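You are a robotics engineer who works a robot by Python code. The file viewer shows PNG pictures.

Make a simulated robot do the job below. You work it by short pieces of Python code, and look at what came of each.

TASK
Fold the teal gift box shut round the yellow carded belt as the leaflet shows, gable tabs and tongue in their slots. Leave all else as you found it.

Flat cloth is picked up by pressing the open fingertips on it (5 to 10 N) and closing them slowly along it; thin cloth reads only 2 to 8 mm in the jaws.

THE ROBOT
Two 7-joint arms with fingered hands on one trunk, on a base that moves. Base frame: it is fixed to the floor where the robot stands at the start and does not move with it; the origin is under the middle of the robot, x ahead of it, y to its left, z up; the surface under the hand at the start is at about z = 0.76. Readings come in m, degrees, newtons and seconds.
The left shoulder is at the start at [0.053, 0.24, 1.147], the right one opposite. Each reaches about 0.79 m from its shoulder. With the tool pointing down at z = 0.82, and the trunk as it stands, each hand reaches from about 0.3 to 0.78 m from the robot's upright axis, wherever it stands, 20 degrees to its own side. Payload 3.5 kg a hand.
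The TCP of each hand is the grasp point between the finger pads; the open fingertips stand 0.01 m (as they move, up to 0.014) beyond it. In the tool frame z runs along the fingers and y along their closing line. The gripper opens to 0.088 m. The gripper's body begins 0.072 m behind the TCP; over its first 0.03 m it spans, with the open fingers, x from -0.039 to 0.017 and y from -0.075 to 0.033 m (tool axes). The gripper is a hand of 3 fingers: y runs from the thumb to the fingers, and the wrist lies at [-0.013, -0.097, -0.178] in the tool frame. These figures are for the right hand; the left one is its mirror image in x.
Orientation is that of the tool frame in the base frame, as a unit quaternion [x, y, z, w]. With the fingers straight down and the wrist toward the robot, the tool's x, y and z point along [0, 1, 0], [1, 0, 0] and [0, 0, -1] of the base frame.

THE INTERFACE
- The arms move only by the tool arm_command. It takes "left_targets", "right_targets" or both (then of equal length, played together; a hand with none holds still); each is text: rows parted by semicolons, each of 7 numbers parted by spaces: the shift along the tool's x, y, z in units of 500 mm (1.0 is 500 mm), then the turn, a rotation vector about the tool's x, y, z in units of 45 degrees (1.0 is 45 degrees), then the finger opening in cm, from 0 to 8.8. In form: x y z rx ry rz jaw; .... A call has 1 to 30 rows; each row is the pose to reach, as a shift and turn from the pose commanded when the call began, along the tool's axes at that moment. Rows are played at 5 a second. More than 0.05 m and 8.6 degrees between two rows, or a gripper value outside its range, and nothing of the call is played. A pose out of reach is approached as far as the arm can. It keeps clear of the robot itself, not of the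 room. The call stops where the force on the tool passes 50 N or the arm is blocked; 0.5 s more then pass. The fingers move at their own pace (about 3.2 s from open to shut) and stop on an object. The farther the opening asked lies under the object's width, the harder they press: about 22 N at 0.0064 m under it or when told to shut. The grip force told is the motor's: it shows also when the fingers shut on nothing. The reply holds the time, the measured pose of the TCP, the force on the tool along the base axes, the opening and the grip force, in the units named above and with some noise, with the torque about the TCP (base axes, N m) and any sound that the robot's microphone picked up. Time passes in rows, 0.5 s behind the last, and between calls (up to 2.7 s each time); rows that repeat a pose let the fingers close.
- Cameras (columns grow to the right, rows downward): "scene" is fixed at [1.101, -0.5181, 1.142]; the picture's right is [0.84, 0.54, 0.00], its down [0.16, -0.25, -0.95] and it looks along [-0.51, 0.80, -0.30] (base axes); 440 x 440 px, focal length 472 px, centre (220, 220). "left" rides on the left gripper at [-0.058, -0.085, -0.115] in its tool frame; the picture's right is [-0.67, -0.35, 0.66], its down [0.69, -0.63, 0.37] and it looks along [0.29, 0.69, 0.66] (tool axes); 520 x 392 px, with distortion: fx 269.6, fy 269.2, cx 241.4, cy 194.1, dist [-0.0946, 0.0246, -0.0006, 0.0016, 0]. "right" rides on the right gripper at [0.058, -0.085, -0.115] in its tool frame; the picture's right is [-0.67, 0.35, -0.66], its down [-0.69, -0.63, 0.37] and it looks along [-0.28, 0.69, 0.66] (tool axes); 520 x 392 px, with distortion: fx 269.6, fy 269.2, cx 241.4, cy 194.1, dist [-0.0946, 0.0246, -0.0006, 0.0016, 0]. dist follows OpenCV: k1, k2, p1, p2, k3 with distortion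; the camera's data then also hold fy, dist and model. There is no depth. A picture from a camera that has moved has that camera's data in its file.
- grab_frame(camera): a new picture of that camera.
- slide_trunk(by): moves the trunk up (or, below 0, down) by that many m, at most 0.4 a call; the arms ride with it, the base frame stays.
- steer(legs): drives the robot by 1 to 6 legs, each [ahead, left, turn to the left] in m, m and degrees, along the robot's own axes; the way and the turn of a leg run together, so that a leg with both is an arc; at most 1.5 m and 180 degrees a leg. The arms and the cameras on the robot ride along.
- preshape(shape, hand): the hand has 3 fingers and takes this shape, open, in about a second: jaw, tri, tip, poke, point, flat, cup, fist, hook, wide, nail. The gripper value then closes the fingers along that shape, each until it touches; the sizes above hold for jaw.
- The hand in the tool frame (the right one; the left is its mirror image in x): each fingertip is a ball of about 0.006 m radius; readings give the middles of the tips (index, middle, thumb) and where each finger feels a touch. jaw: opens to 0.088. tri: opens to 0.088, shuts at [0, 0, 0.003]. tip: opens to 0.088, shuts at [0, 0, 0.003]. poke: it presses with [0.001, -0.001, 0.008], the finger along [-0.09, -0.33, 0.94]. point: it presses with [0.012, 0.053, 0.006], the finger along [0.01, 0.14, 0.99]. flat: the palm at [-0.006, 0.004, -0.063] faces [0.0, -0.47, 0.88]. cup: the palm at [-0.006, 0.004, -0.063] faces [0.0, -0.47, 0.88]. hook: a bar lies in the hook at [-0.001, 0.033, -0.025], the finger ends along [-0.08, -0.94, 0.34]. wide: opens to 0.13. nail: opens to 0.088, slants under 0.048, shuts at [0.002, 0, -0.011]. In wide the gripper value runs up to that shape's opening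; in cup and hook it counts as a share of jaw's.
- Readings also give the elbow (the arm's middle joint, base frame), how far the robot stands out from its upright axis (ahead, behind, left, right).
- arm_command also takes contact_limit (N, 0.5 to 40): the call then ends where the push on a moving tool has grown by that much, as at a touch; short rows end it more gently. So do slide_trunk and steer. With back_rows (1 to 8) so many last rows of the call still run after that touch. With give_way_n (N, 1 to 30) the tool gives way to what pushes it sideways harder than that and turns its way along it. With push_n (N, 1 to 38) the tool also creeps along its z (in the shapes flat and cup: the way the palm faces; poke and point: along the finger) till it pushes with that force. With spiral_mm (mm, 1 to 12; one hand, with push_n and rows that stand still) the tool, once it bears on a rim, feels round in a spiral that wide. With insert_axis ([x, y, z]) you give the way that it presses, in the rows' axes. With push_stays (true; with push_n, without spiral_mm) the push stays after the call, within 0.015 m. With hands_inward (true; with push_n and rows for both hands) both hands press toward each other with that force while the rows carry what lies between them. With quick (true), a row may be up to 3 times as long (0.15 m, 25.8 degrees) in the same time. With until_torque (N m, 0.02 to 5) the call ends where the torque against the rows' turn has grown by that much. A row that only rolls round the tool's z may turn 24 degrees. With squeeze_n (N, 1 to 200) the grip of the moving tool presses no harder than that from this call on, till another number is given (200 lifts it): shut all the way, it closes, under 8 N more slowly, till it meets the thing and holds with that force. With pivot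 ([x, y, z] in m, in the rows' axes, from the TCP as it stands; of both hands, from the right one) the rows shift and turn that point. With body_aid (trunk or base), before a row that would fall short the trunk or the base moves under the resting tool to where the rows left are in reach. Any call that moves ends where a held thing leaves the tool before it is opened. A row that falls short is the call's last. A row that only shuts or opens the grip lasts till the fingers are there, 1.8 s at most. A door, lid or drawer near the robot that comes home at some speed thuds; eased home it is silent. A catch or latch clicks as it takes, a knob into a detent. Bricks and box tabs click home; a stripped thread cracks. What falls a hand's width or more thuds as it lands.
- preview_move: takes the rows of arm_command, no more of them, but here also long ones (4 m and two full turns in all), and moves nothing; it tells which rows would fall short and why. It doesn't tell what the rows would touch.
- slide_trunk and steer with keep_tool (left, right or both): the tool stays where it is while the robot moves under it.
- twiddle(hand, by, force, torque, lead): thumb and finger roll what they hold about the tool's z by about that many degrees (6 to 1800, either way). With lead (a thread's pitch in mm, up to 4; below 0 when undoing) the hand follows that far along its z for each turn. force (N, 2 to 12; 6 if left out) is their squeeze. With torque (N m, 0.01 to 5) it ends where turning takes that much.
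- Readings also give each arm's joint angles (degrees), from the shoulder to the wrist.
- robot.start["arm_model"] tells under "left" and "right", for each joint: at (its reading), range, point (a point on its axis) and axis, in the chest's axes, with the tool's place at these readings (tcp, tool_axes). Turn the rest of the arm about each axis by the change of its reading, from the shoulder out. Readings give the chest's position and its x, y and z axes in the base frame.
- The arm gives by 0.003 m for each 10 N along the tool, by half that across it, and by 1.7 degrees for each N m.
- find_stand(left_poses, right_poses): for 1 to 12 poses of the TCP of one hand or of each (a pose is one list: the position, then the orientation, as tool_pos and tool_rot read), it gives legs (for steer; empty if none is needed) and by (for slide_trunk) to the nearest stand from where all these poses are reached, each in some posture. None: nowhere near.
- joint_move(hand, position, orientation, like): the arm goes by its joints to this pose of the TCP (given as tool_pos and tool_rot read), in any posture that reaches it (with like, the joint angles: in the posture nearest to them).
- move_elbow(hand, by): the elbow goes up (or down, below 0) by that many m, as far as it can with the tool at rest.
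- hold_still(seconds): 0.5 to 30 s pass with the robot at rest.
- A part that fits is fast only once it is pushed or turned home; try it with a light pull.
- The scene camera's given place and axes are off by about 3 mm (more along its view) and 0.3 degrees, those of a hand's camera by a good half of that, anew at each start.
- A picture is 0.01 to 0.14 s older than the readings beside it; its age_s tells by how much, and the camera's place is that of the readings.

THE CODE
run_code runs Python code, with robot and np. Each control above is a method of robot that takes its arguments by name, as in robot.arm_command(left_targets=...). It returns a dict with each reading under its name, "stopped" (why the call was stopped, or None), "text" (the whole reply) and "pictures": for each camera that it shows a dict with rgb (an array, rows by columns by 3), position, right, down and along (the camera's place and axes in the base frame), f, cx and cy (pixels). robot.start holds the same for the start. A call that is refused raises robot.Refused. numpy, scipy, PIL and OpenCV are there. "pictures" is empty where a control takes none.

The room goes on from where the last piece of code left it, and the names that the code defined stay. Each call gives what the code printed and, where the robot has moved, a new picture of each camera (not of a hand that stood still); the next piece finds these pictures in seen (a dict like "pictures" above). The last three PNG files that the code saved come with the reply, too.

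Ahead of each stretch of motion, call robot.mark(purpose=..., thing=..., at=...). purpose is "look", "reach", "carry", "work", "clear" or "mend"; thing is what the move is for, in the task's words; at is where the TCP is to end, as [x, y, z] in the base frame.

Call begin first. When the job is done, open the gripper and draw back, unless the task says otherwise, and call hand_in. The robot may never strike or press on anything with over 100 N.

Request:
begin()

```text
The code runs in /workdir/runs/start0.
clock: 0.0
left_tool_pos: [0.4318, 0.3571, 0.8934]
left_tool_rot: [0.707, 0.707, 0.0, 0.0]
left_wrist_force: [-0.3, 0.3, -0.3]
left_moment: [0.03, 0.01, -0.02]
left_gripper_width: 0.0877
left_gripper_force: 0.0
left_shape: jaw
left_fingertips: [[-0.0051, 0.0492, 0.0018], [0.0094, 0.0498, 0.0026], [0.0004, -0.0505, 0.001]]
left_joint angles: [8.1, 50.7, 6.9, 126.5, 73.4, -100.9, 56.9]
left_elbow: [0.0924, 0.4763, 0.9574]
right_tool_pos: [0.5036, -0.0419, 0.9894]
right_tool_rot: [0.708, 0.706, 0.0, 0.001]
right_wrist_force: [1.0, 0.6, -0.5]
right_moment: [0.0, -0.01, -0.02]
right_gripper_width: 0.0878
right_gripper_force: 0.0
right_shape: jaw
right_fingertips: [[0.0054, 0.049, 0.0022], [-0.0088, 0.0504, 0.0031], [-0.0003, -0.0502, 0.0006]]
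right_joint angles: [110.8, 46.5, -95.4, 112.2, -140.6, 83.5, -106.1]
right_elbow: [0.3491, -0.3208, 1.2629]
trunk travel left (down, up): [-0.229, 0.226]
robot x, y, heading: [-0.0011, 0.0, 0.1]
stands out: [0.567, 0.23, 0.552, 0.385]
chest position: [0.0144, 0.0019, 1.1518]
chest axes: [[0.9904, -0.0001, -0.1382], [0.0, 1.0, -0.001], [0.1382, 0.001, 0.9904]]
at 0 s; pictures: scene, right, left
```

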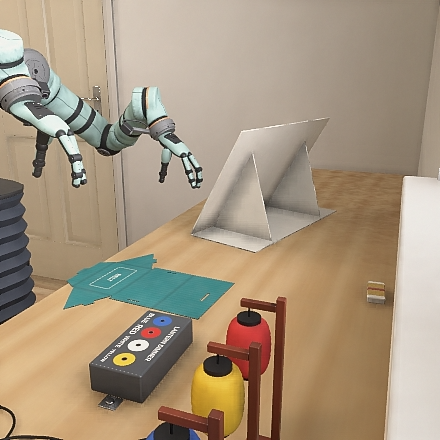

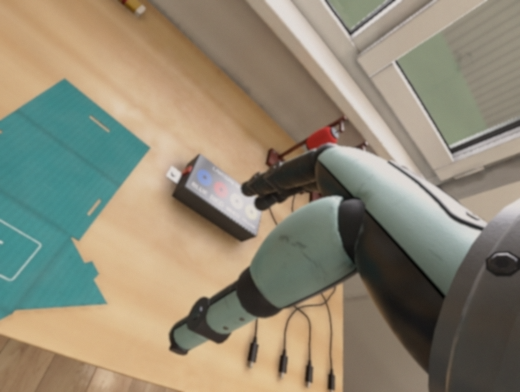

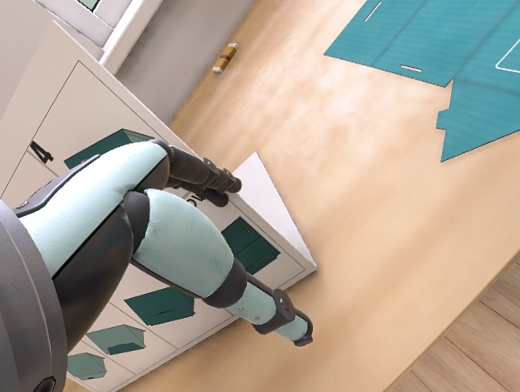

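```python
from PIL import Image
import cv2
print(robot.start.keys())
P=robot.start['pictures']
for k,v in P.items():
    print(k,{a:b for a,b in v.items() if a!='rgb'})
    Image.fromarray(v['rgb']).resize((v['rgb'].shape[1]*3,v['rgb'].shape[0]*3),Image.LANCZOS).save(f'{k}0.png')
print(robot.start['arm_model'])
print([m for m in dir(robot) if not m.startswith('_')])
```

```text
dict_keys(['stopped', 'text', 'clock', 'left_tool_pos', 'left_tool_rot', 'left_wrist_force', 'left_moment', 'left_gripper_width', 'left_gripper_force', 'left_shape', 'left_fingertips', 'left_joint angles', 'left_elbow', 'right_tool_pos', 'right_tool_rot', 'right_wrist_force', 'right_moment', 'right_gripper_width', 'right_gripper_force', 'right_shape', 'right_fingertips', 'right_joint angles', 'right_elbow', 'trunk travel left (down, up)', 'robot x, y, heading', 'stands out', 'chest position', 'chest axes', 'pictures', 'arm_model'])
scene {'position': array([ 1.101 , -0.5181,  1.142 ]), 'right': array([0.8438, 0.5367, 0.    ]), 'down': array([ 0.162 , -0.2547, -0.9533]), 'along': array([-0.5116,  0.8044, -0.3019]), 'f': 472.0, 'cx': 220.0, 'cy': 220.0, 'age_s': 0.044}
right {'position': array([0.4175, 0.0168, 1.1035]), 'right': array([ 0.3518, -0.6685,  0.6553]), 'down': array([-0.6296, -0.687 , -0.3629]), 'along': array([ 0.6927, -0.2849, -0.6625]), 'f': 269.6, 'cx': 241.4, 'cy': 194.1, 'fy': 269.2, 'dist': array([-0.0946,  0.0246, -0.0006,  0.0016,  0.    ]), 'model': 'radial', 'age_s': 0.025}
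left {'position': array([0.347 , 0.3   , 1.0081]), 'right': array([-0.3501, -0.6721, -0.6524]), 'down': array([-0.6301,  0.6844, -0.3669]), 'along': array([ 0.6931,  0.2826, -0.6631]), 'f': 269.6, 'cx': 241.4, 'cy': 194.1, 'fy': 269.2, 'dist': array([-0.0946,  0.0246, -0.0006,  0.0016,  0.    ]), 'model': 'radial', 'age_s': 0.031}
{'left': {'at': [8.1, 50.68, 6.93, 126.54, 73.42, -100.87, 56.88], 'range': [[-66.0, 170.0], [-23.0, 147.0], [-147.0, 147.0], [2.0, 144.0], [-164.0, 164.0], [-164.0, 164.0], [-172.0, 172.0]], 'point': [[0.0367, 0.1718, 0.0011], [0.0394, 0.2391, 0.0013], [0.0502, 0.3089, -0.0551], [0.1034, 0.4726, -0.1801], [0.1879, 0.4517, -0.1398], [0.3261, 0.3678, -0.0318], [0.3649, 0.3679, -0.0707]], 'axis': [[0.001, -0.955, -0.2965], [0.9897, -0.0416, 0.1373], [-0.1191, -0.7719, 0.6245], [0.1988, -0.6348, -0.7467], [-0.7106, 0.4313, -0.5559], [-0.8664, -0.4732, -0.1593], [-0.7069, -0.0008, 0.7073]], 'slides': [False, False, False, False, False, False, False], 'tcp': [0.4467, 0.3553, -0.1944], 'tool_axes': [[-0.0003, 1.0, 0.0008], [0.9903, 0.0002, 0.1388], [0.1388, 0.0009, -0.9903]]}, 'right': {'at': [110.77, 46.5, -95.43, 112.2, -140.61, 83.45, -106.14], 'range': [[-66.0, 170.0], [-23.0, 147.0], [-147.0, 147.0], [2.0, 144.0], [-164.0, 164.0], [-164.0, 164.0], [-172.0, 172.0]], 'point': [[0.0367, -0.1742, 0.0007], [0.0553, -0.2337, 0.0265], [0.1288, -0.2677, 0.0664], [0.3146, -0.3224, 0.1545], [0.355, -0.2377, 0.1345], [0.3833, -0.0563, 0.0707], [0.4222, -0.0562, 0.0318]], 'axis': [[-0.0007, -0.9556, 0.2945], [0.3572, -0.2753, -0.8925], [0.8142, -0.3766, 0.442], [-0.3122, 0.3579, 0.88], [0.1457, 0.9334, -0.3279], [-0.2341, 0.2416, -0.9417], [0.7074, 0.0009, -0.7068]], 'slides': [False, False, False, False, False, False, False], 'tcp': [0.5041, -0.0434, -0.0918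], 'tool_axes': [[-0.0002, 1.0, 0.001], [0.9902, 0.0001, 0.1397], [0.1396, 0.0011, -0.9902]]}}
['Refused', 'start']
at 0 s; pictures: scene0.png, right0.png, left0.png
```

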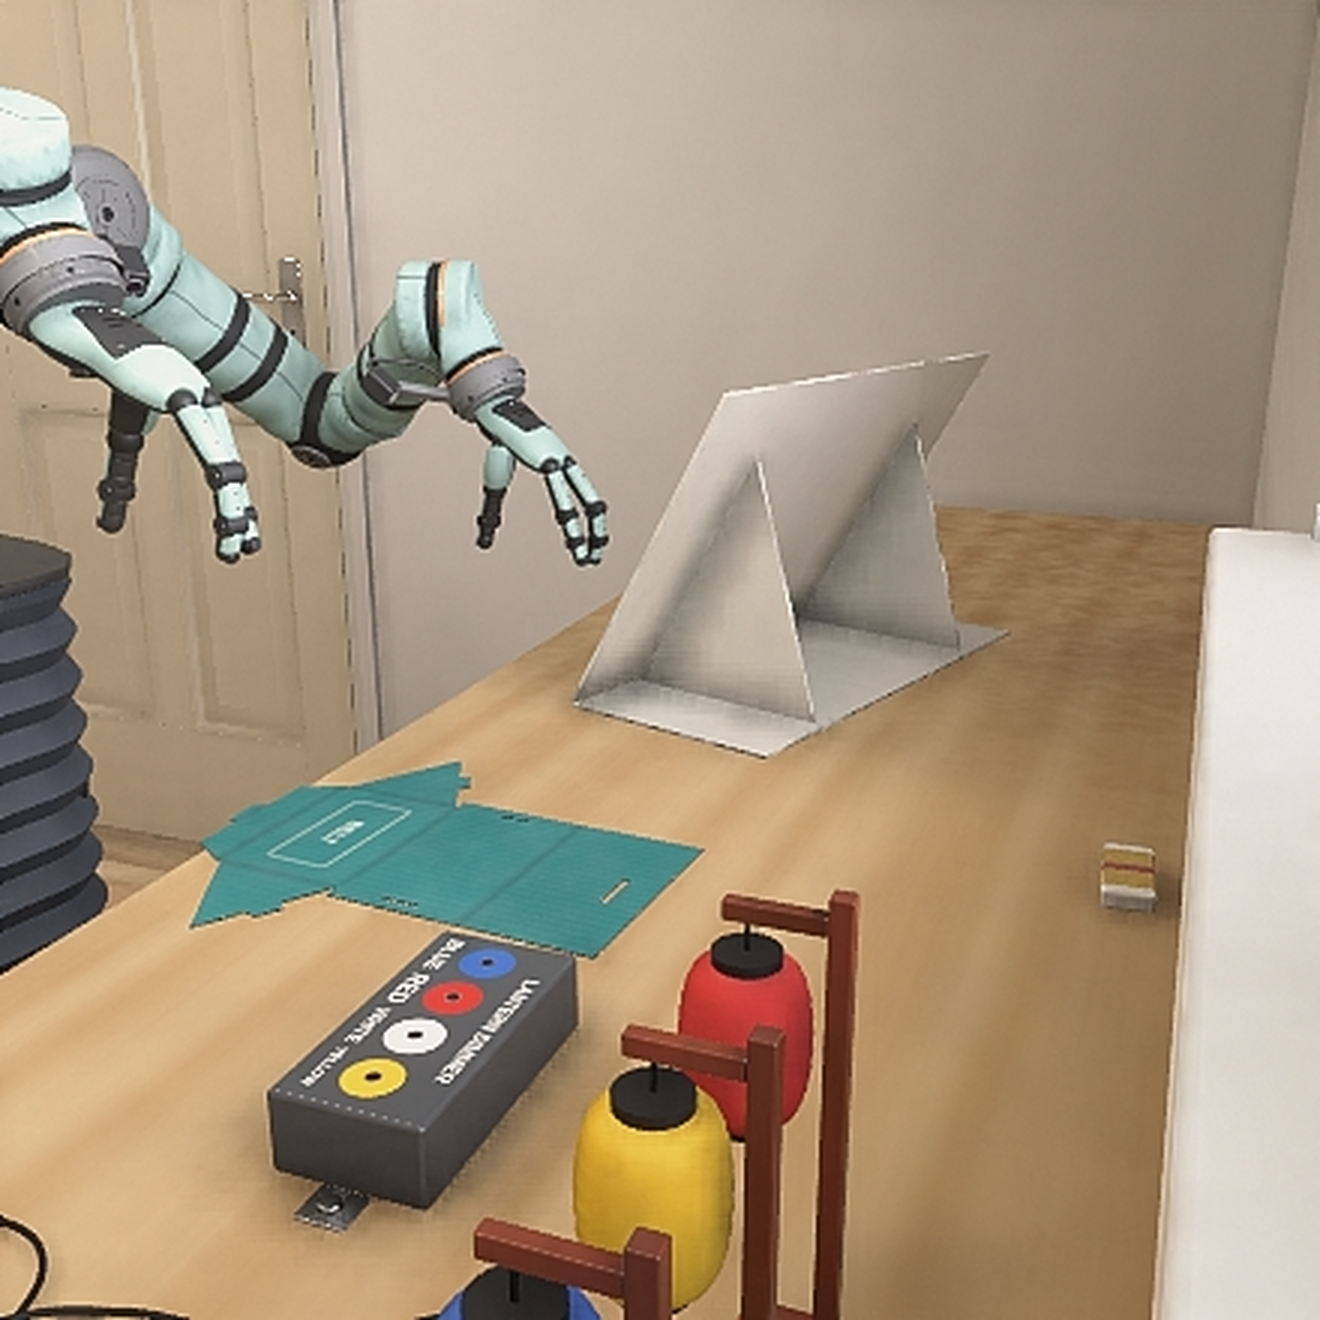

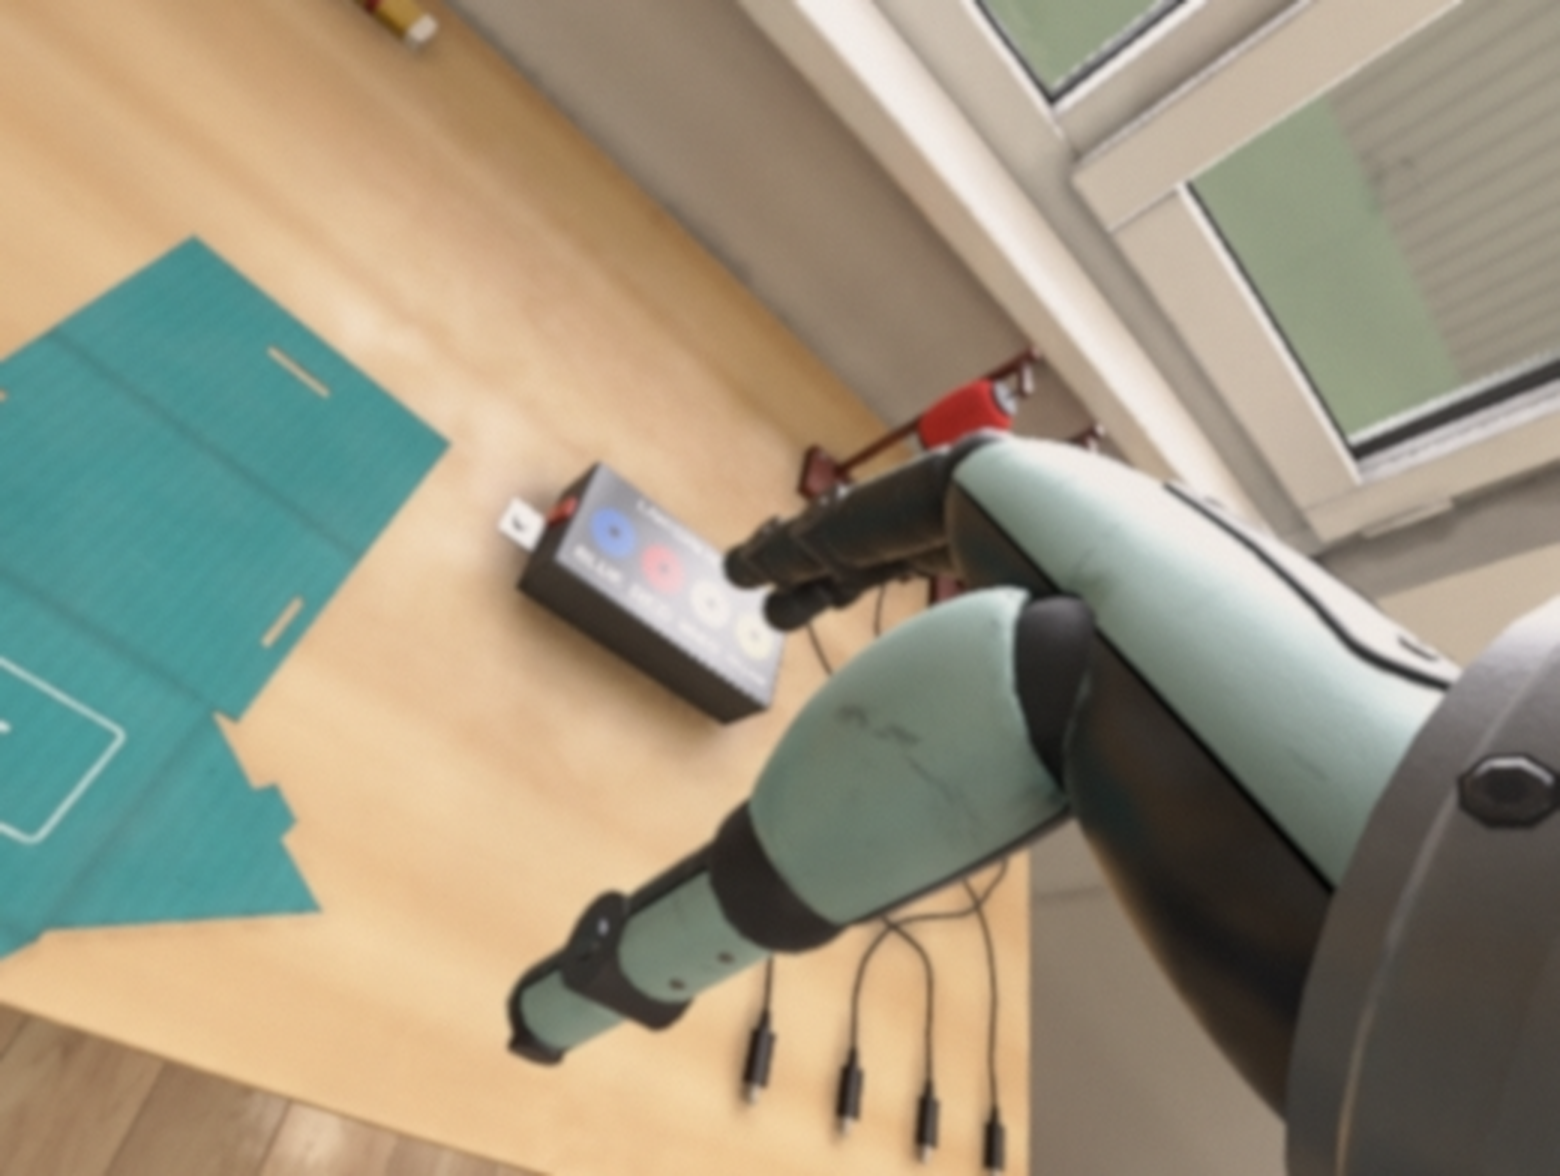

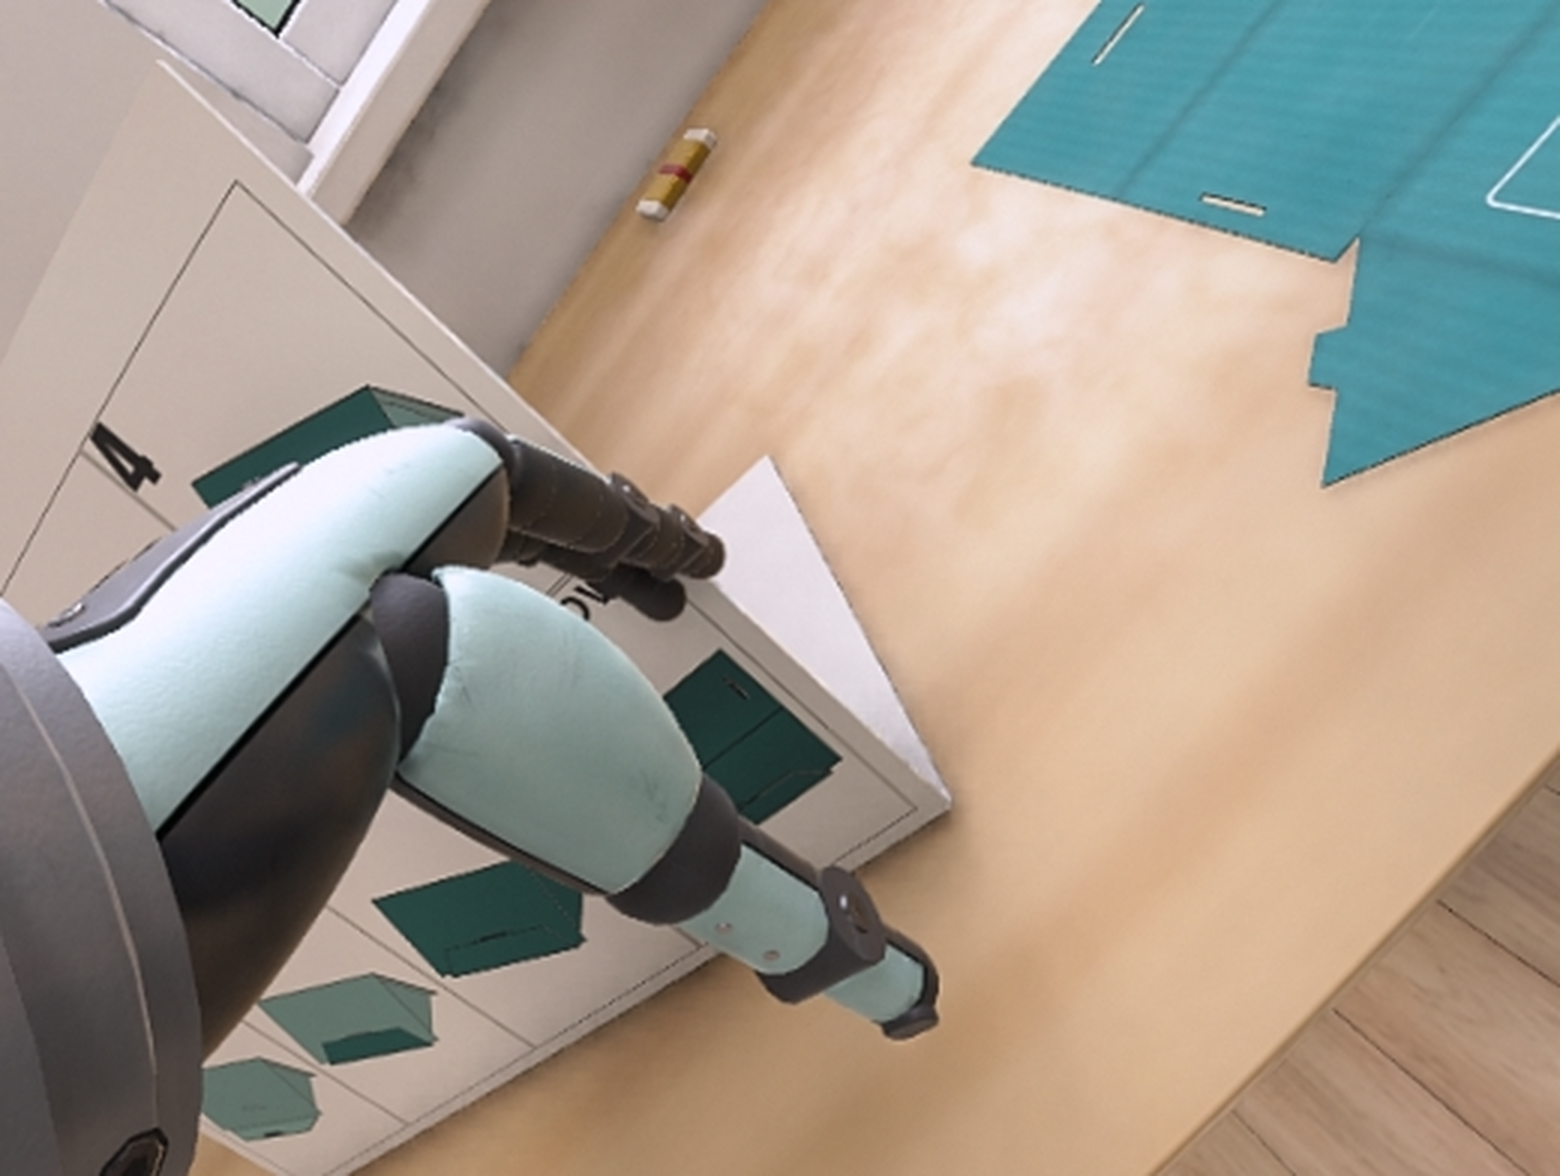

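```python
from scipy.spatial.transform import Rotation as Rot
def cam_R(c): return np.array([c['right'],c['down'],c['along']],float)
def project(c,X):
    X=np.asarray(X,float); sh=X.shape[:-1]
    p=(X.reshape(-1,3)-c['position'])@cam_R(c).T
    z=np.where(p[:,2]>1e-4,p[:,2],np.nan)
    x=p[:,0]/z;y=p[:,1]/z
    if 'dist' in c:
        k1,k2,p1,p2,k3=c['dist'];r2=x*x+y*y
        rad=1+k1*r2+k2*r2*r2
        xd=x*rad+2*p1*x*y+p2*(r2+2*x*x); yd=y*rad+p1*(r2+2*y*y)+2*p2*x*y
        xd=np.where(r2<4,xd,np.nan)
        x,y=xd,yd
    return np.stack([c['f']*x+c['cx'],c.get('fy',c['f'])*y+c['cy']],-1).reshape(*sh,2)
def ray(c,u,v):
    if 'dist' in c:
        K=np.array([[c['f'],0,c['cx']],[0,c['fy'],c['cy']],[0,0,1]])
        q=cv2.undistortPointsIter(np.array([[[u,v]]],float),K,np.array(c['dist'],float),None,None,(3,50,1e-9))[0,0]
    else: q=[(u-c['cx'])/c['f'],(v-c['cy'])/c['f']]
    d=cam_R(c).T@np.array([q[0],q[1],1.]); return d/np.linalg.norm(d)
def hit(c,u,v,z=0.76):
    d=ray(c,u,v); return c['position']+d*(z-c['position'][2])/d[2]
def tri(obs):
    A=np.zeros((3,3));b=np.zeros(3)
    for c,u,v in obs:
        d=ray(c,u,v);M=np.eye(3)-np.outer(d,d);A+=M;b+=M@c['position']
    X=np.linalg.solve(A,b)
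    return X,[np.round(project(c,X)-[u,v],1) for c,u,v in obs]
def plane_view(c,O,ex,ey,w,h,res):
    a,b=np.meshgrid(np.arange(int(w/res))*res,np.arange(int(h/res))*res)
    X=np.asarray(O)+a[...,None]*np.asarray(ex)+b[...,None]*np.asarray(ey)
    uv=np.nan_to_num(project(c,X),nan=-10).astype(np.float32)
    return cv2.remap(c['rgb'],uv[...,0],uv[...,1],cv2.INTER_CUBIC)
def top(c,x0=0.25,x1=1.05,y0=-0.35,y1=0.65,res=0.001,z=0.76,grid=0.1):
    im=plane_view(c,[x1,y1,z],[0,-1,0],[-1,0,0],y1-y0,x1-x0,res).copy()
    if grid:
        for x in np.arange(np.ceil(x0/grid)*grid,x1,grid):
            r=int(round((x1-x)/res));cv2.line(im,(0,r),(im.shape[1],r),(255,0,255),1);cv2.putText(im,f'{x:.2f}',(2,r-2),0,0.45,(255,255,255),1)
        for y in np.arange(np.ceil(y0/grid)*grid,y1,grid):
            q=int(round((y1-y)/res));cv2.line(im,(q,0),(q,im.shape[0]),(255,0,255),1);cv2.putText(im,f'{y:.2f}',(q+2,12),0,0.45,(255,255,255),1)
    return im
def save(im,n,s=1):
    im=Image.fromarray(im)
    if s!=1: im=im.resize((int(im.width*s),int(im.height*s)),Image.LANCZOS)
    im.save(n)
S,Rr,L=P['scene'],P['right'],P['left']
def q(u,v): return ((u+.5)/3-.5,(v+.5)/3-.5)
for n,o in dict(farL=[(S,*q(704,849)),(Rr,*q(194,235)),(L,*q(971,163))],farR=[(S,*q(597,958)),(Rr,*q(451,442))],tipR=[(S,*q(191,927)),(Rr,*q(322,912))],tipL=[(S,*q(459,762)),(L,*q(1323,488))],
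   leafBR=[(S,*q(574,704)),(L,*q(951,803))],leafback=[(S,*q(767,757)),(L,*q(769,456))],leafTR=[(S,*q(723,393)),(L,*q(160,62))],belt=[(S,*q(1128,868)),(L,*q(676,172))]).items():
    print(n,*tri(o))
print(hit(S,*q(1010,632)))
for k in P: save(top(P[k]),f'top_{k}.png')
```

```text
farL [0.6835065  0.19222564 0.75946012] [array([ 0.8, -1.8]), array([2. , 1.3]), array([1.3, 2. ])]
farR [0.70417135 0.04374155 0.75584073] [array([ 1. , -0.7]), array([0. , 1.2])]
tipR [ 0.48995091 -0.05268763  0.75554617] [array([ 0.5, -0.1]), array([0.2, 0.8])]
tipL [0.45613535 0.22530854 0.75635723] [array([ 1.7, -0.3]), array([ 5.2, -0.2])]
leafBR [0.45440235 0.37108953 0.7593238 ] [array([ 1.2, -0.7]), array([3.6, 0.6])]
leafback [0.64343958 0.35150473 0.75948723] [array([ 0.9, -0.9]), array([2. , 0.3])]
leafTR [0.59675932 0.35607482 1.02214351] [array([ 0. , -0.6]), array([2.1, 1.2])]
belt [0.92382121 0.28179461 0.76912102] [array([ 0.3, -0.4]), array([0.4, 0.1])]
[0.68576007 0.75610208 0.76      ]
at 0 s; pictures: top_scene.png, top_right.png, top_left.png
```

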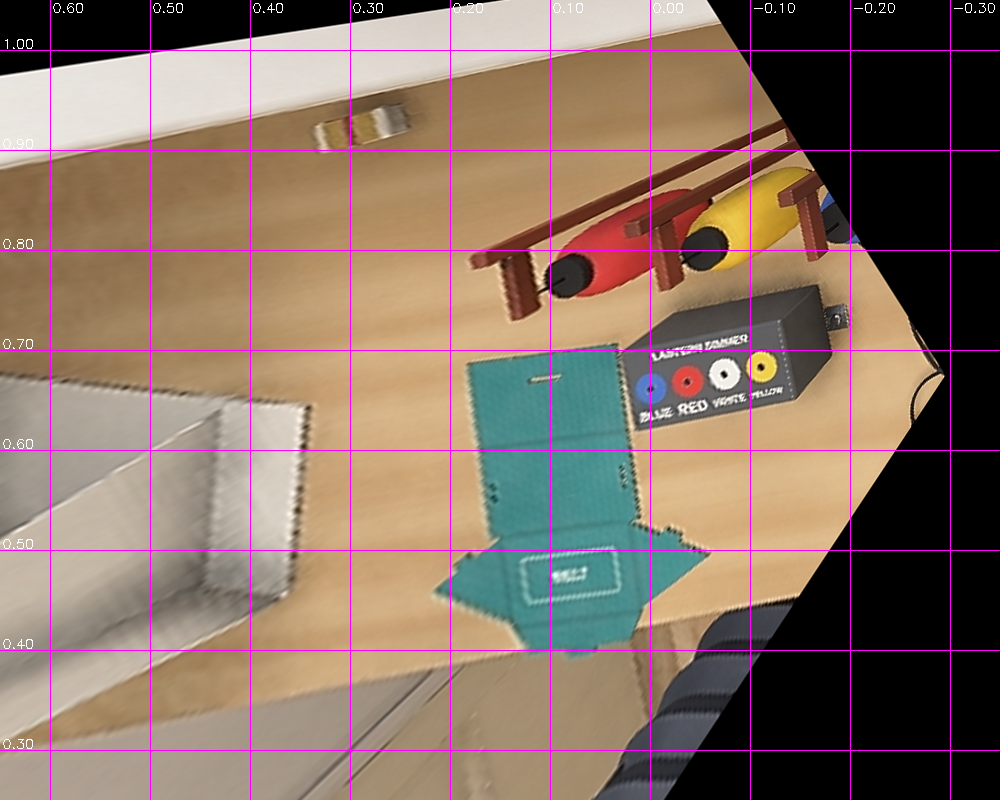

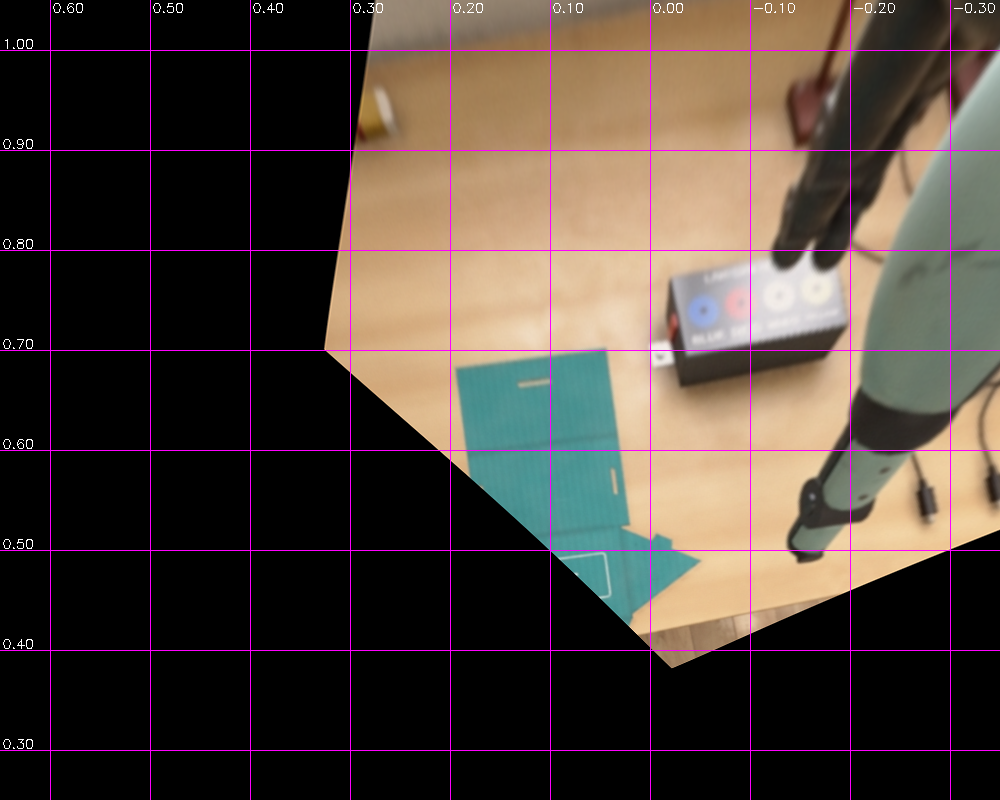

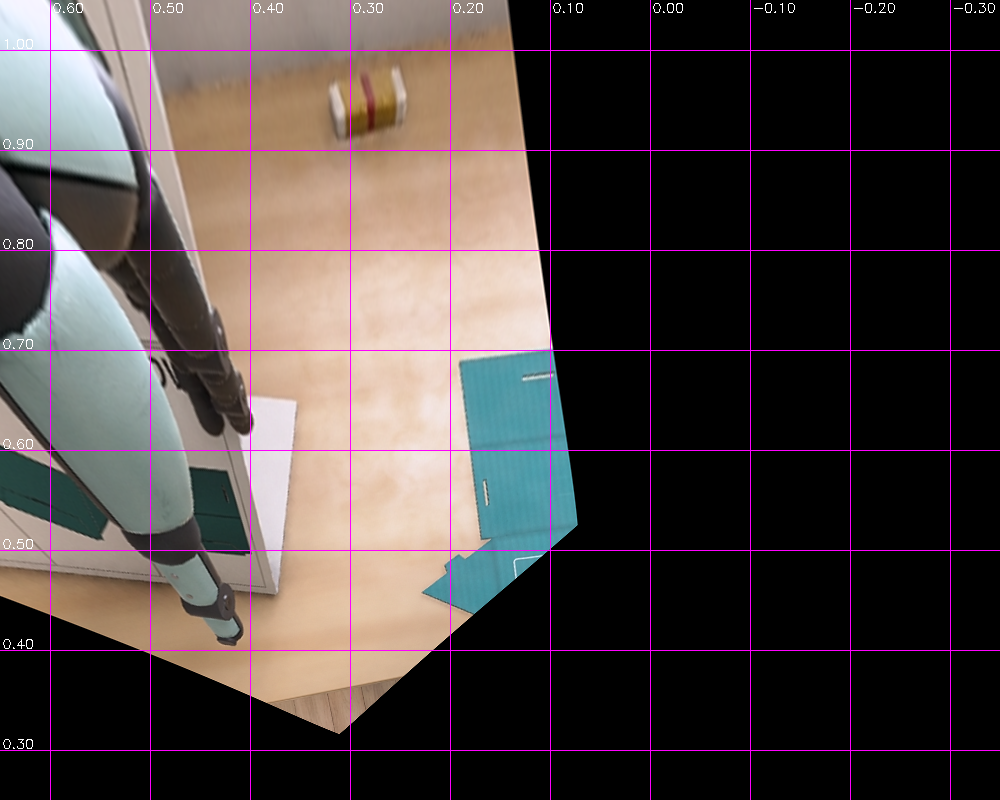

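```python
last=robot.start
def pose(h,r=None):
    r=r or last
    return np.array(r[h+'_tool_pos'],float),Rot.from_quat(r[h+'_tool_rot'])
CAM={}
for h in('left','right'):
    p,R=pose(h);c=P[h]
    CAM[h]=(R.inv().apply(c['position']-p),R.inv().apply(cam_R(c)))
def cam_at(h,p,R):
    c=dict(P[h]);c['position']=p+R.apply(CAM[h][0]);c['right'],c['down'],c['along']=R.apply(CAM[h][1]);return c
poly=np.array([[0,195],[60,172],[150,135],[215,152],[246,180],[235,250],[318,320],[312,350],[255,338],[130,275],[70,360],[66,392],[0,392]],np.int32)
mask=np.ones((392,520),np.uint8);cv2.fillPoly(mask,[poly],0);mask[[0,-1]]=0;mask[:,[0,-1]]=0
big=np.zeros((1192,1320),np.uint8);big[400:792,400:920]=mask
sd=cv2.distanceTransform(big,cv2.DIST_L2,5)-cv2.distanceTransform(1-big,cv2.DIST_L2,5)
from scipy.ndimage import map_coordinates
from scipy.optimize import minimize,least_squares
BR=np.array([0.4544,0.371,0.76]);TR=np.array([0.597,0.356,1.022]);W=np.array([0.042,0.405,0])
g=np.array([BR+a*(TR-BR)+b*W for a in np.linspace(.03,.97,7) for b in np.linspace(.03,.97,9)])
p0,R0=pose('left')
def cost(x,pr=False):
    p=p0+x[:3];R=Rot.from_rotvec(x[3:])*R0
    c=cam_at('left',p,R);uv=np.nan_to_num(project(c,g),nan=-390)
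    d=map_coordinates(sd,[uv[:,1]+400,uv[:,0]+400],order=1,mode='nearest')
    U=uv.reshape(7,9,2);a=np.abs(np.cross(U[1:,1:]-U[:-1,1:],U[1:,1:]-U[1:,:-1]))
    if pr: print(p,np.degrees(x[3:]),d.min(),np.sqrt(a.min()),np.sqrt(a.mean()),c['position'],U[[0,0,-1,-1],[0,-1,0,-1]])
    return (np.maximum(0,4-d)**2).sum()*0.02-np.sqrt(a.min())-0.3*np.sqrt(a.mean())+30*x[:3]@x[:3]+3*x[3:]@x[3:]
best=None
for s in range(6):
    rs=np.random.RandomState(s)
    r=minimize(cost,np.array([-0.15,0.2,0.05,0,0,0.6])+rs.randn(6)*[.03,.03,.03,.2,.2,.2],method='Nelder-Mead',options=dict(maxiter=3000))
    print(r.fun);cost(r.x,True)
    if best is None or r.fun<best.fun: best=r
```

```text
-27.00976937094614
[0.36558616 0.61733918 1.20748074] [ 35.50411167 -10.37258813 -27.12752832] 3.6425216 25.061178729518982 29.996329719915575 [0.23534533 0.55813428 1.26351329] [[515.00112073   3.82816807]
 [449.69272419 250.75785033]
 [309.30942887   3.80249654]
 [292.62320927 241.52646561]]
-30.541877190134496
[0.31780917 0.74894812 1.03753433] [-19.66895785 -14.15249279   1.37488548] 0.9972563 27.85312945945467 30.913647267228413 [0.20656892 0.72753563 1.14133535] [[516.83391072 174.97521612]
 [289.47850801 273.82180397]
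 [446.03732302   0.9998339 ]
 [214.04505443 121.71712206]]
-20.85372569655945
[0.30305206 0.59456444 0.85959466] [ 27.9090064  -60.86444415  -6.18975315] 2.6138892 17.837321289184732 31.56025409128309 [0.17117508 0.53248496 0.81099279] [[515.99944025   2.99910659]
 [346.73382988 351.34849923]
 [292.40398499  27.24201898]
 [239.7674199  235.99992239]]
-9.419335086555272
[0.02356363 0.06290021 0.91549572] [-25.06329711  -7.75248024  22.12613646] 0.9987856 13.456084140470884 16.562474668811205 [-0.05924105  0.02629318  1.03963617] [[143.0004884  137.00011884]
 [ 39.98906188 161.68605043]
 [107.28608169  10.39686104]
 [  1.47667761  62.05647288]]
-5.502436628924901
[0.28269861 0.05307305 0.87063846] [20.17368113 19.36192363 44.99116119] 1.0000007 7.85637153700797 13.163809829675591 [ 0.31052323 -0.06725084  0.96204684] [[176.89767328 117.27408924]
 [127.67084641 141.33571317]
 [  1.00277444   1.00023984]
 [ 26.75130668  85.22425698]]
-23.363555321620144
[0.36152612 0.54679499 1.12322149] [-4.0980728  0.5872959 36.0268225] 1.1523088 18.07794968199199 31.805962781846173 [0.32512089 0.45897512 1.2439272 ] [[504.91789721 231.27542402]
 [270.7599829  228.60945268]
 [516.99943073   2.00061285]
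 [208.62987622 109.45229841]]
at 0 s; pictures: none, as the robot has not moved
```

```python
from scipy.spatial.transform import Slerp
for s in range(5):
    rs=np.random.RandomState(s)
    f=lambda x:cost(x)+60*x[:3]@x[:3]
    x=np.array([-0.1,0.15,0.18,0,-0.1,0.65])+rs.randn(6)*[.02,.02,.02,.1,.1,.1]
    for _ in range(3): x=minimize(f,x,method='Nelder-Mead',options=dict(maxiter=3000,initial_simplex=x+np.vstack([np.zeros(6),np.diag([.02]*3+[.1]*3)]))).x
    print(f(x));cost(x,True)
CMD={h:[*pose(h),8.8] for h in('left','right')}
def interp(start,wps,step=0.04,dstep=7.5,ns=None):
    # wps: list of (p,R,jaw_cm)
    out=[];a=start
    for i,w in enumerate(wps):
        p=np.array(w[0],float);R=w[1];j=w[2]
        n=ns[i] if ns else max(1,int(np.ceil(max(np.linalg.norm(p-a[0])/step,np.degrees((R*a[1].inv()).magnitude())/dstep))))
        rv=(R*a[1].inv()).as_rotvec()
        for k in range(1,n+1):
            t=k/n;out.append((a[0]+(p-a[0])*t,Rot.from_rotvec(rv*t)*a[1],a[2]+(j-a[2])*t))
        a=(p,R,j)
    return out
def rows(h,path):
    p0,R0,_=CMD[h]
    return '; '.join(' '.join(f'{v:.5f}' for v in [*(R0.inv().apply(p-p0)/0.5),*(np.degrees((R0.inv()*R).as_rotvec())/45),j]) for p,R,j in path)
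def brief(r,hs=('left','right')):
    print('t',r['clock'],'stopped:',r['stopped'])
    for h in hs:
        p,R=pose(h,r)
        print(' ',h,p,'err',np.round((p-CMD[h][0])*1000,1),'roterr',np.round(np.degrees((R*CMD[h][1].inv()).magnitude()),1),'F',r[h+'_wrist_force'],'M',r[h+'_moment'],'w',r[h+'_gripper_width'],'g',r[h+'_gripper_force'])
    for k in r:
        if k not in robot.start: print('  ',k,r[k])
def play(left=None,right=None,quiet=False,**kw):
    global last
    paths={h:p for h,p in(('left',left),('right',right)) if p is not None}
    n=len(next(iter(paths.values())))
    for i in range(0,n,30):
        r=robot.arm_command(**{h+'_targets':rows(h,p[i:i+30]) for h,p in paths.items()},**kw);last=r
        for h,p in paths.items(): CMD[h]=list(p[i:i+30][-1])
        if not quiet or r['stopped']: brief(r,paths.keys())
        if r['stopped'] or 'push_n' in kw or 'give_way_n' in kw:
            for h in paths: CMD[h][:2]=pose(h)
        if r['stopped']: break
    return r
def prev(left=None,right=None):
    r=robot.preview_move(**{h+'_targets':rows(h,p) for h,p in(('left',left),('right',right)) if p is not None});print(r['text']);return r
Rdown=Rot.from_matrix(np.array([[0,1,0],[1,0,0],[0,0,-1]]).T)
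def Rz(a): return Rot.from_euler('z',a,degrees=True)
def Ry(a): return Rot.from_euler('y',a,degrees=True)
def Rx(a): return Rot.from_euler('x',a,degrees=True)
np.set_printoptions(precision=4,suppress=True,linewidth=150)
```

```text
-23.59004418290193
[0.32709687 0.47697289 0.96108208] [ -9.73949237 -38.4483974   46.5190704 ] 1.4278331 19.233176135609053 35.39504896789084 [0.24976826 0.36442911 1.03152159] [[514.64840501 334.63270564]
 [248.6732888  256.67328765]
 [510.07234714   3.81200662]
 [244.16286438 113.07939386]]
-22.90727958085089
[0.28415245 0.56562821 1.01332856] [-16.42013618 -22.4944693   34.19469722] 0.99978477 22.027600674359277 33.72119916324872 [0.19764797 0.48707167 1.11309521] [[515.64260053 258.82208572]
 [251.87680673 242.4564427 ]
 [511.72782942   3.75474358]
 [227.11580753  96.11276041]]
-23.590042919316886
[0.32714411 0.47694753 0.96113364] [ -9.7265974 -38.4418614  46.519962 ] 1.4315718 19.23136367445026 35.39553448777647 [0.24983549 0.36438924 1.03157191] [[514.66523847 334.6627829 ]
 [248.69189426 256.69568393]
 [510.04024088   3.81144279]
 [244.1515049  113.10377643]]
-23.59004060577301
[0.32690097 0.47706997 0.9609365 ] [ -9.77213854 -38.46715482  46.50165615] 1.4194509 19.239986343032975 35.38949080014272 [0.2494927  0.36457432 1.03136539] [[514.64030825 334.45969756]
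 [248.63463314 256.62429329]
 [510.09031802   3.81087773]
 [244.18548249 113.03268751]]
-23.30168729291806
[0.36424435 0.46429742 0.97817118] [ -5.86079807 -35.17246166  50.17951664] 1.0126249 18.117105776254693 36.70357917011299 [0.30046723 0.34576534 1.05226683] [[510.1379704  368.31277007]
 [250.7478704  260.96179018]
 [513.70762935   3.65978185]
 [239.0765876  115.93092725]]
at 0 s; pictures: none, as the robot has not moved
```

```python
for pp,rv in [([0.327,0.477,0.961],[-9.7,-38.4,46.5]),([0.284,0.566,1.013],[-16.4,-22.5,34.2]),([0.3615,0.547,1.123],[-4,0.6,36])]:
    prev(left=interp(CMD['left'],[(pp,Rot.from_rotvec(rv,degrees=True)*R0,8.8)]))
for tilt in (0,15,30):
    Rb=Rz(9)*Ry(-tilt)*Rdown
    print(tilt,robot.find_stand(left_poses=[[0.924,0.282,0.765,*Rb.as_quat()]])['text'])
```

```text
left hand would fall short: row 9 (row 9: joint 1, 4 at its end (1 is at the shoulder); short by 0.017 m and 6.0 degrees; another posture of the arm reaches the last pose; with body_aid the robot looks for a place from which the rows are in reach)
left fingertips at the last pose, as now bent (base frame): [[0.355, 0.508, 0.988], [0.347, 0.519, 0.982], [0.302, 0.44, 0.939]]
every row is in reach
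left fingertips at the last pose, as now bent (base frame): [[0.324, 0.59, 1.029], [0.318, 0.602, 1.024], [0.246, 0.535, 1.001]]
every row is in reach
left fingertips at the last pose, as now bent (base frame): [[0.404, 0.571, 1.123], [0.396, 0.583, 1.121], [0.321, 0.517, 1.126]]
0 legs: [[0.225, 0.0, 0.0]]
by: -0.2
15 legs: [[0.225, 0.0, 0.0]]
by: -0.2
30 legs: [[0.15, 0.0, 0.0]]
by: -0.2
at 0 s; pictures: scene
```

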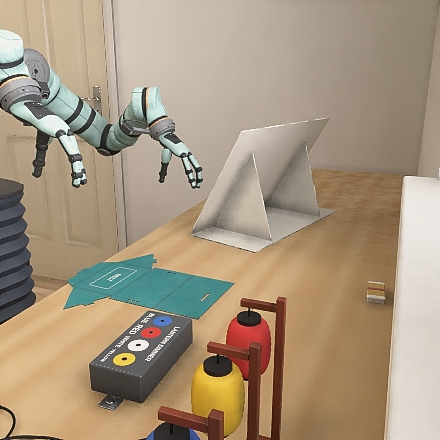

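```python
pp=[0.284,0.566,1.013]
robot.mark(purpose='look',thing='leaflet',at=pp)
r=play(left=interp(CMD['left'],[(pp,Rot.from_rotvec([-16.4,-22.5,34.2],degrees=True)*R0,8.8)]))
print(r['text'])
fr=[robot.grab_frame(camera='left')['pictures']['left'] for _ in range(4)]
L1=dict(fr[-1]);L1['rgb']=np.mean([f['rgb'] for f in fr],0).astype(np.uint8)
ex=-W/np.linalg.norm(W);ey=(BR-TR)/np.linalg.norm(BR-TR)
save(plane_view(L1,TR+W-0.02*ex-0.01*ey,ex,ey,0.45,0.32,0.0003),'leaf.png')
```

```text
t 2.7 stopped: None
  left [0.2817 0.5644 1.0156] err [-2.3 -1.6  2.6] roterr 0.3 F [-0.4, -0.3, -0.2] M [-0.01, -0.01, -0.01] w 0.0877 g 0.1
   left joints allow a turn about the tool's z of [100.0, -80.0]
clock: 2.7
left_tool_pos: [0.2817, 0.5644, 1.0156]
left_tool_rot: [0.45, 0.861, 0.034, 0.234]
left_wrist_force: [-0.4, -0.3, -0.2]
left_moment: [-0.01, -0.01, -0.01]
left_gripper_width: 0.0877
left_gripper_force: 0.1
left_shape: jaw
left_fingertips: [[-0.0051, 0.0492, 0.0018], [0.0094, 0.0498, 0.0026], [0.0004, -0.0505, 0.001]]
left_joint angles: [-23.7, 39.5, 67.0, 127.2, 93.6, -88.1, 50.4]
left_elbow: [-0.082, 0.4496, 0.9681]
right_tool_pos: [0.5036, -0.0419, 0.9895]
right_tool_rot: [0.708, 0.706, 0.0, 0.001]
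right_wrist_force: [-0.7, -0.4, -0.1]
right_moment: [0.02, -0.01, 0.01]
right_gripper_width: 0.0876
right_gripper_force: 0.0
right_shape: jaw
right_fingertips: [[0.0054, 0.049, 0.0022], [-0.0088, 0.0504, 0.0031], [-0.0003, -0.0502, 0.0006]]
right_joint angles: [110.6, 46.4, -95.5, 111.9, -140.5, 83.3, -106.3]
right_elbow: [0.3491, -0.3208, 1.2629]
left joints allow a turn about the tool's z of: [100.0, -80.0]
trunk travel left (down, up): [-0.229, 0.226]
robot x, y, heading: [-0.0011, 0.0, 0.1]
stands out: [0.567, 0.23, 0.621, 0.385]
chest position: [0.0125, 0.0016, 1.153]
chest axes: [[0.9906, -0.0001, -0.1366], [-0.0001, 1.0, -0.0014], [0.1366, 0.0014, 0.9906]]
at 3 s; pictures: scene, left, leaf.png
```

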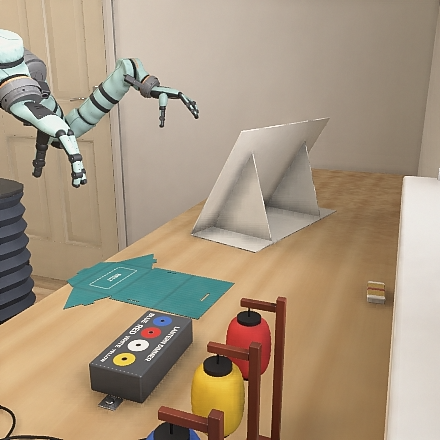

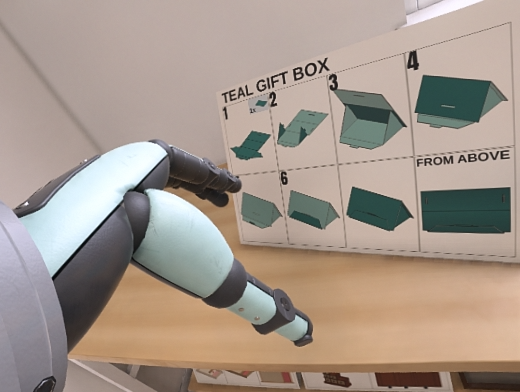

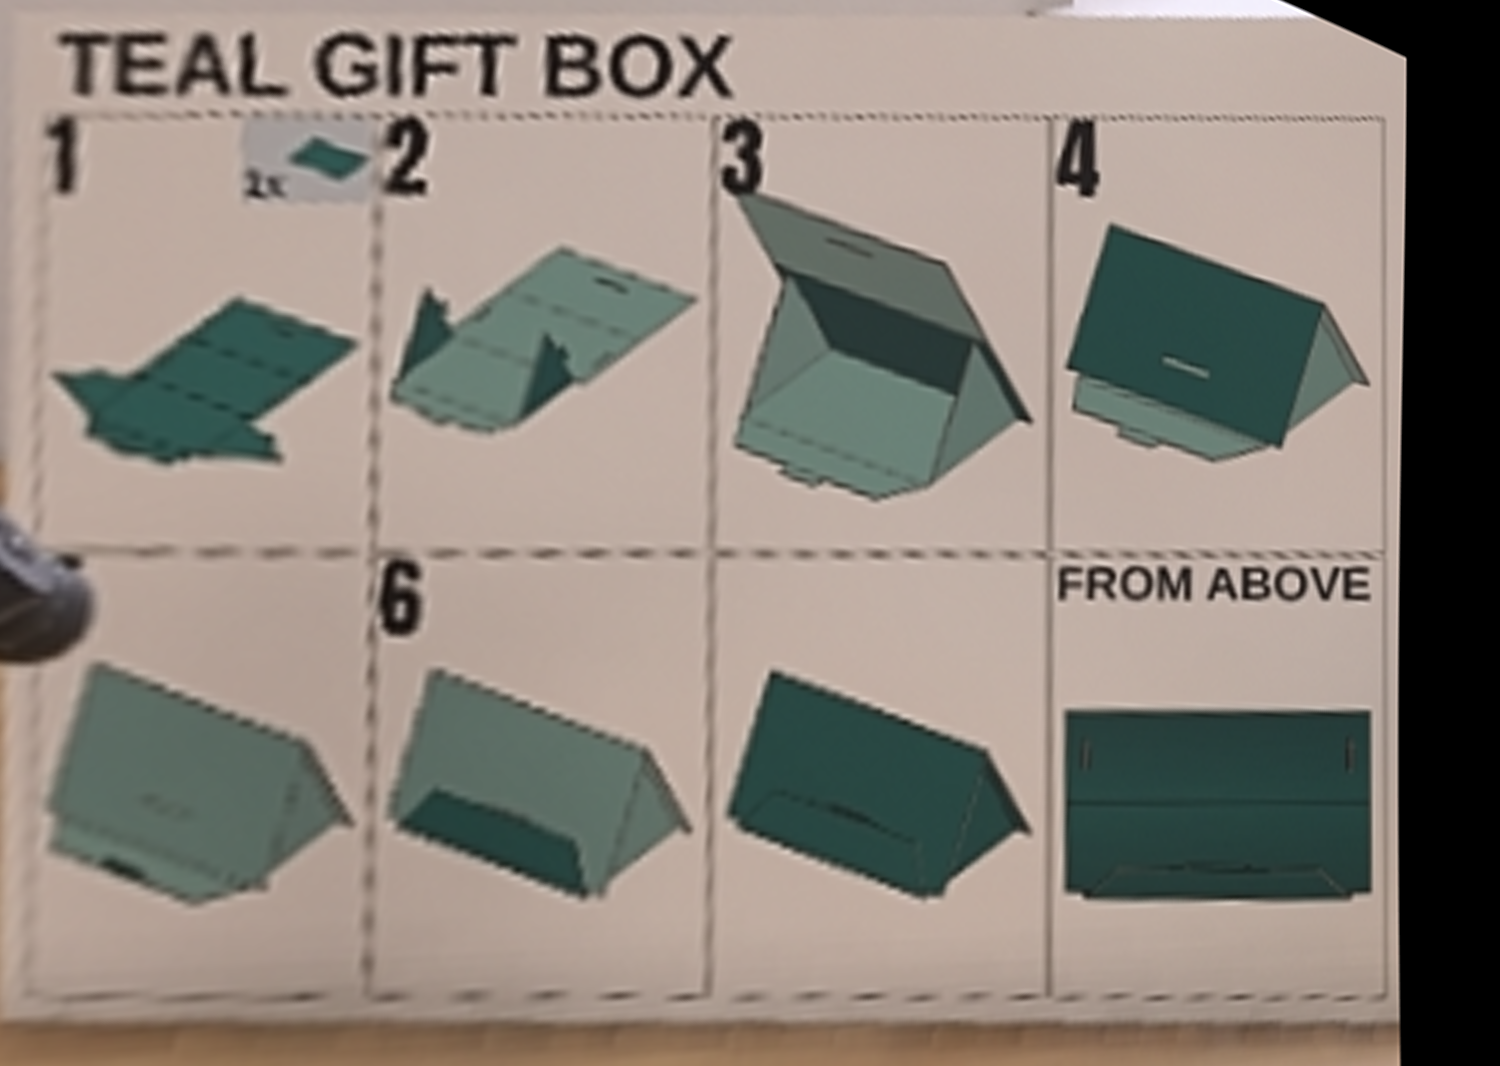

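```python
def grab(cam,n=4):
    fr=[robot.grab_frame(camera=cam)['pictures'][cam] for _ in range(n)]
    c=dict(fr[-1]);c['rgb']=np.mean([f['rgb'] for f in fr],0).round().astype(np.uint8)
    for k in('position','right','down','along'): c[k]=np.mean([f[k] for f in fr],0)
    return c
def crop(c,x0,y0,x1,y1,s=8,step=10,gam=1.0):
    im=c['rgb'][y0:y1,x0:x1]
    if gam!=1: im=(255*(im/255.)**gam).astype(np.uint8)
    im=cv2.resize(im,None,fx=s,fy=s,interpolation=cv2.INTER_CUBIC)
    for x in range((x0//step+1)*step,x1,step):
        X=int((x-x0+.5)*s);cv2.line(im,(X,0),(X,8),(255,255,0),1);cv2.putText(im,str(x),(X-12,20),0,0.4,(255,255,0),1)
    for y in range((y0//step+1)*step,y1,step):
        Y=int((y-y0+.5)*s);cv2.line(im,(0,Y),(8,Y),(255,255,0),1);cv2.putText(im,str(y),(10,Y+4),0,0.4,(255,255,0),1)
    return im
S1=grab('scene',6);R1=grab('right',6)
save(crop(S1,55,240,245,330,8),'a.png')
save(np.hstack([crop(S1,355,270,395,315,16),crop(L,205,35,245,80,16)]),'b.png')
def line3(c1,a1,b1,c2,a2,b2):
    n1=np.cross(ray(c1,*a1),ray(c1,*b1));out=[]
    for a in(a2,b2):
        d=ray(c2,*a);out.append(c2['position']+d*((c1['position']-c2['position'])@n1)/(d@n1))
    return out
print('sill',line3(S,q(1211,533),q(1160,1310),Rr,q(790,0),q(1240,500)))
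print('sill',line3(S,q(1211,533),q(1160,1310),L,q(440,0),q(310,160)))
print('wall',hit(L,*q(765,0)),hit(L,*q(510,370)),hit(Rr,*q(445,0)),hit(Rr,*q(890,425)))
print('edge',hit(L,*q(1555,755)),hit(L,*q(1160,1170)),hit(Rr,*q(0,1000)),hit(Rr,*q(540,1170)),hit(S,*q(0,970)),hit(S,*q(610,600)))
save(crop(L1,150,330,520,392,4,20),'c.png')
```

```text
sill [array([0.9856, 0.1018, 0.9452]), array([ 1.0909, -0.426 ,  0.9731])]
sill [array([0.9445, 0.3051, 0.9449]), array([0.9196, 0.4254, 0.9576])]
wall [1.0295 0.1407 0.76  ] [0.9573 0.4793 0.76  ] [0.9903 0.2835 0.76  ] [ 1.0863 -0.1987  0.76  ]
edge [0.3737 0.2486 0.76  ] [0.3473 0.3805 0.76  ] [0.4156 0.0131 0.76  ] [ 0.4563 -0.1861  0.76  ] [ 0.4492 -0.1448  0.76  ] [0.297  0.6477 0.76  ]
at 3 s; pictures: a.png, b.png, c.png
```

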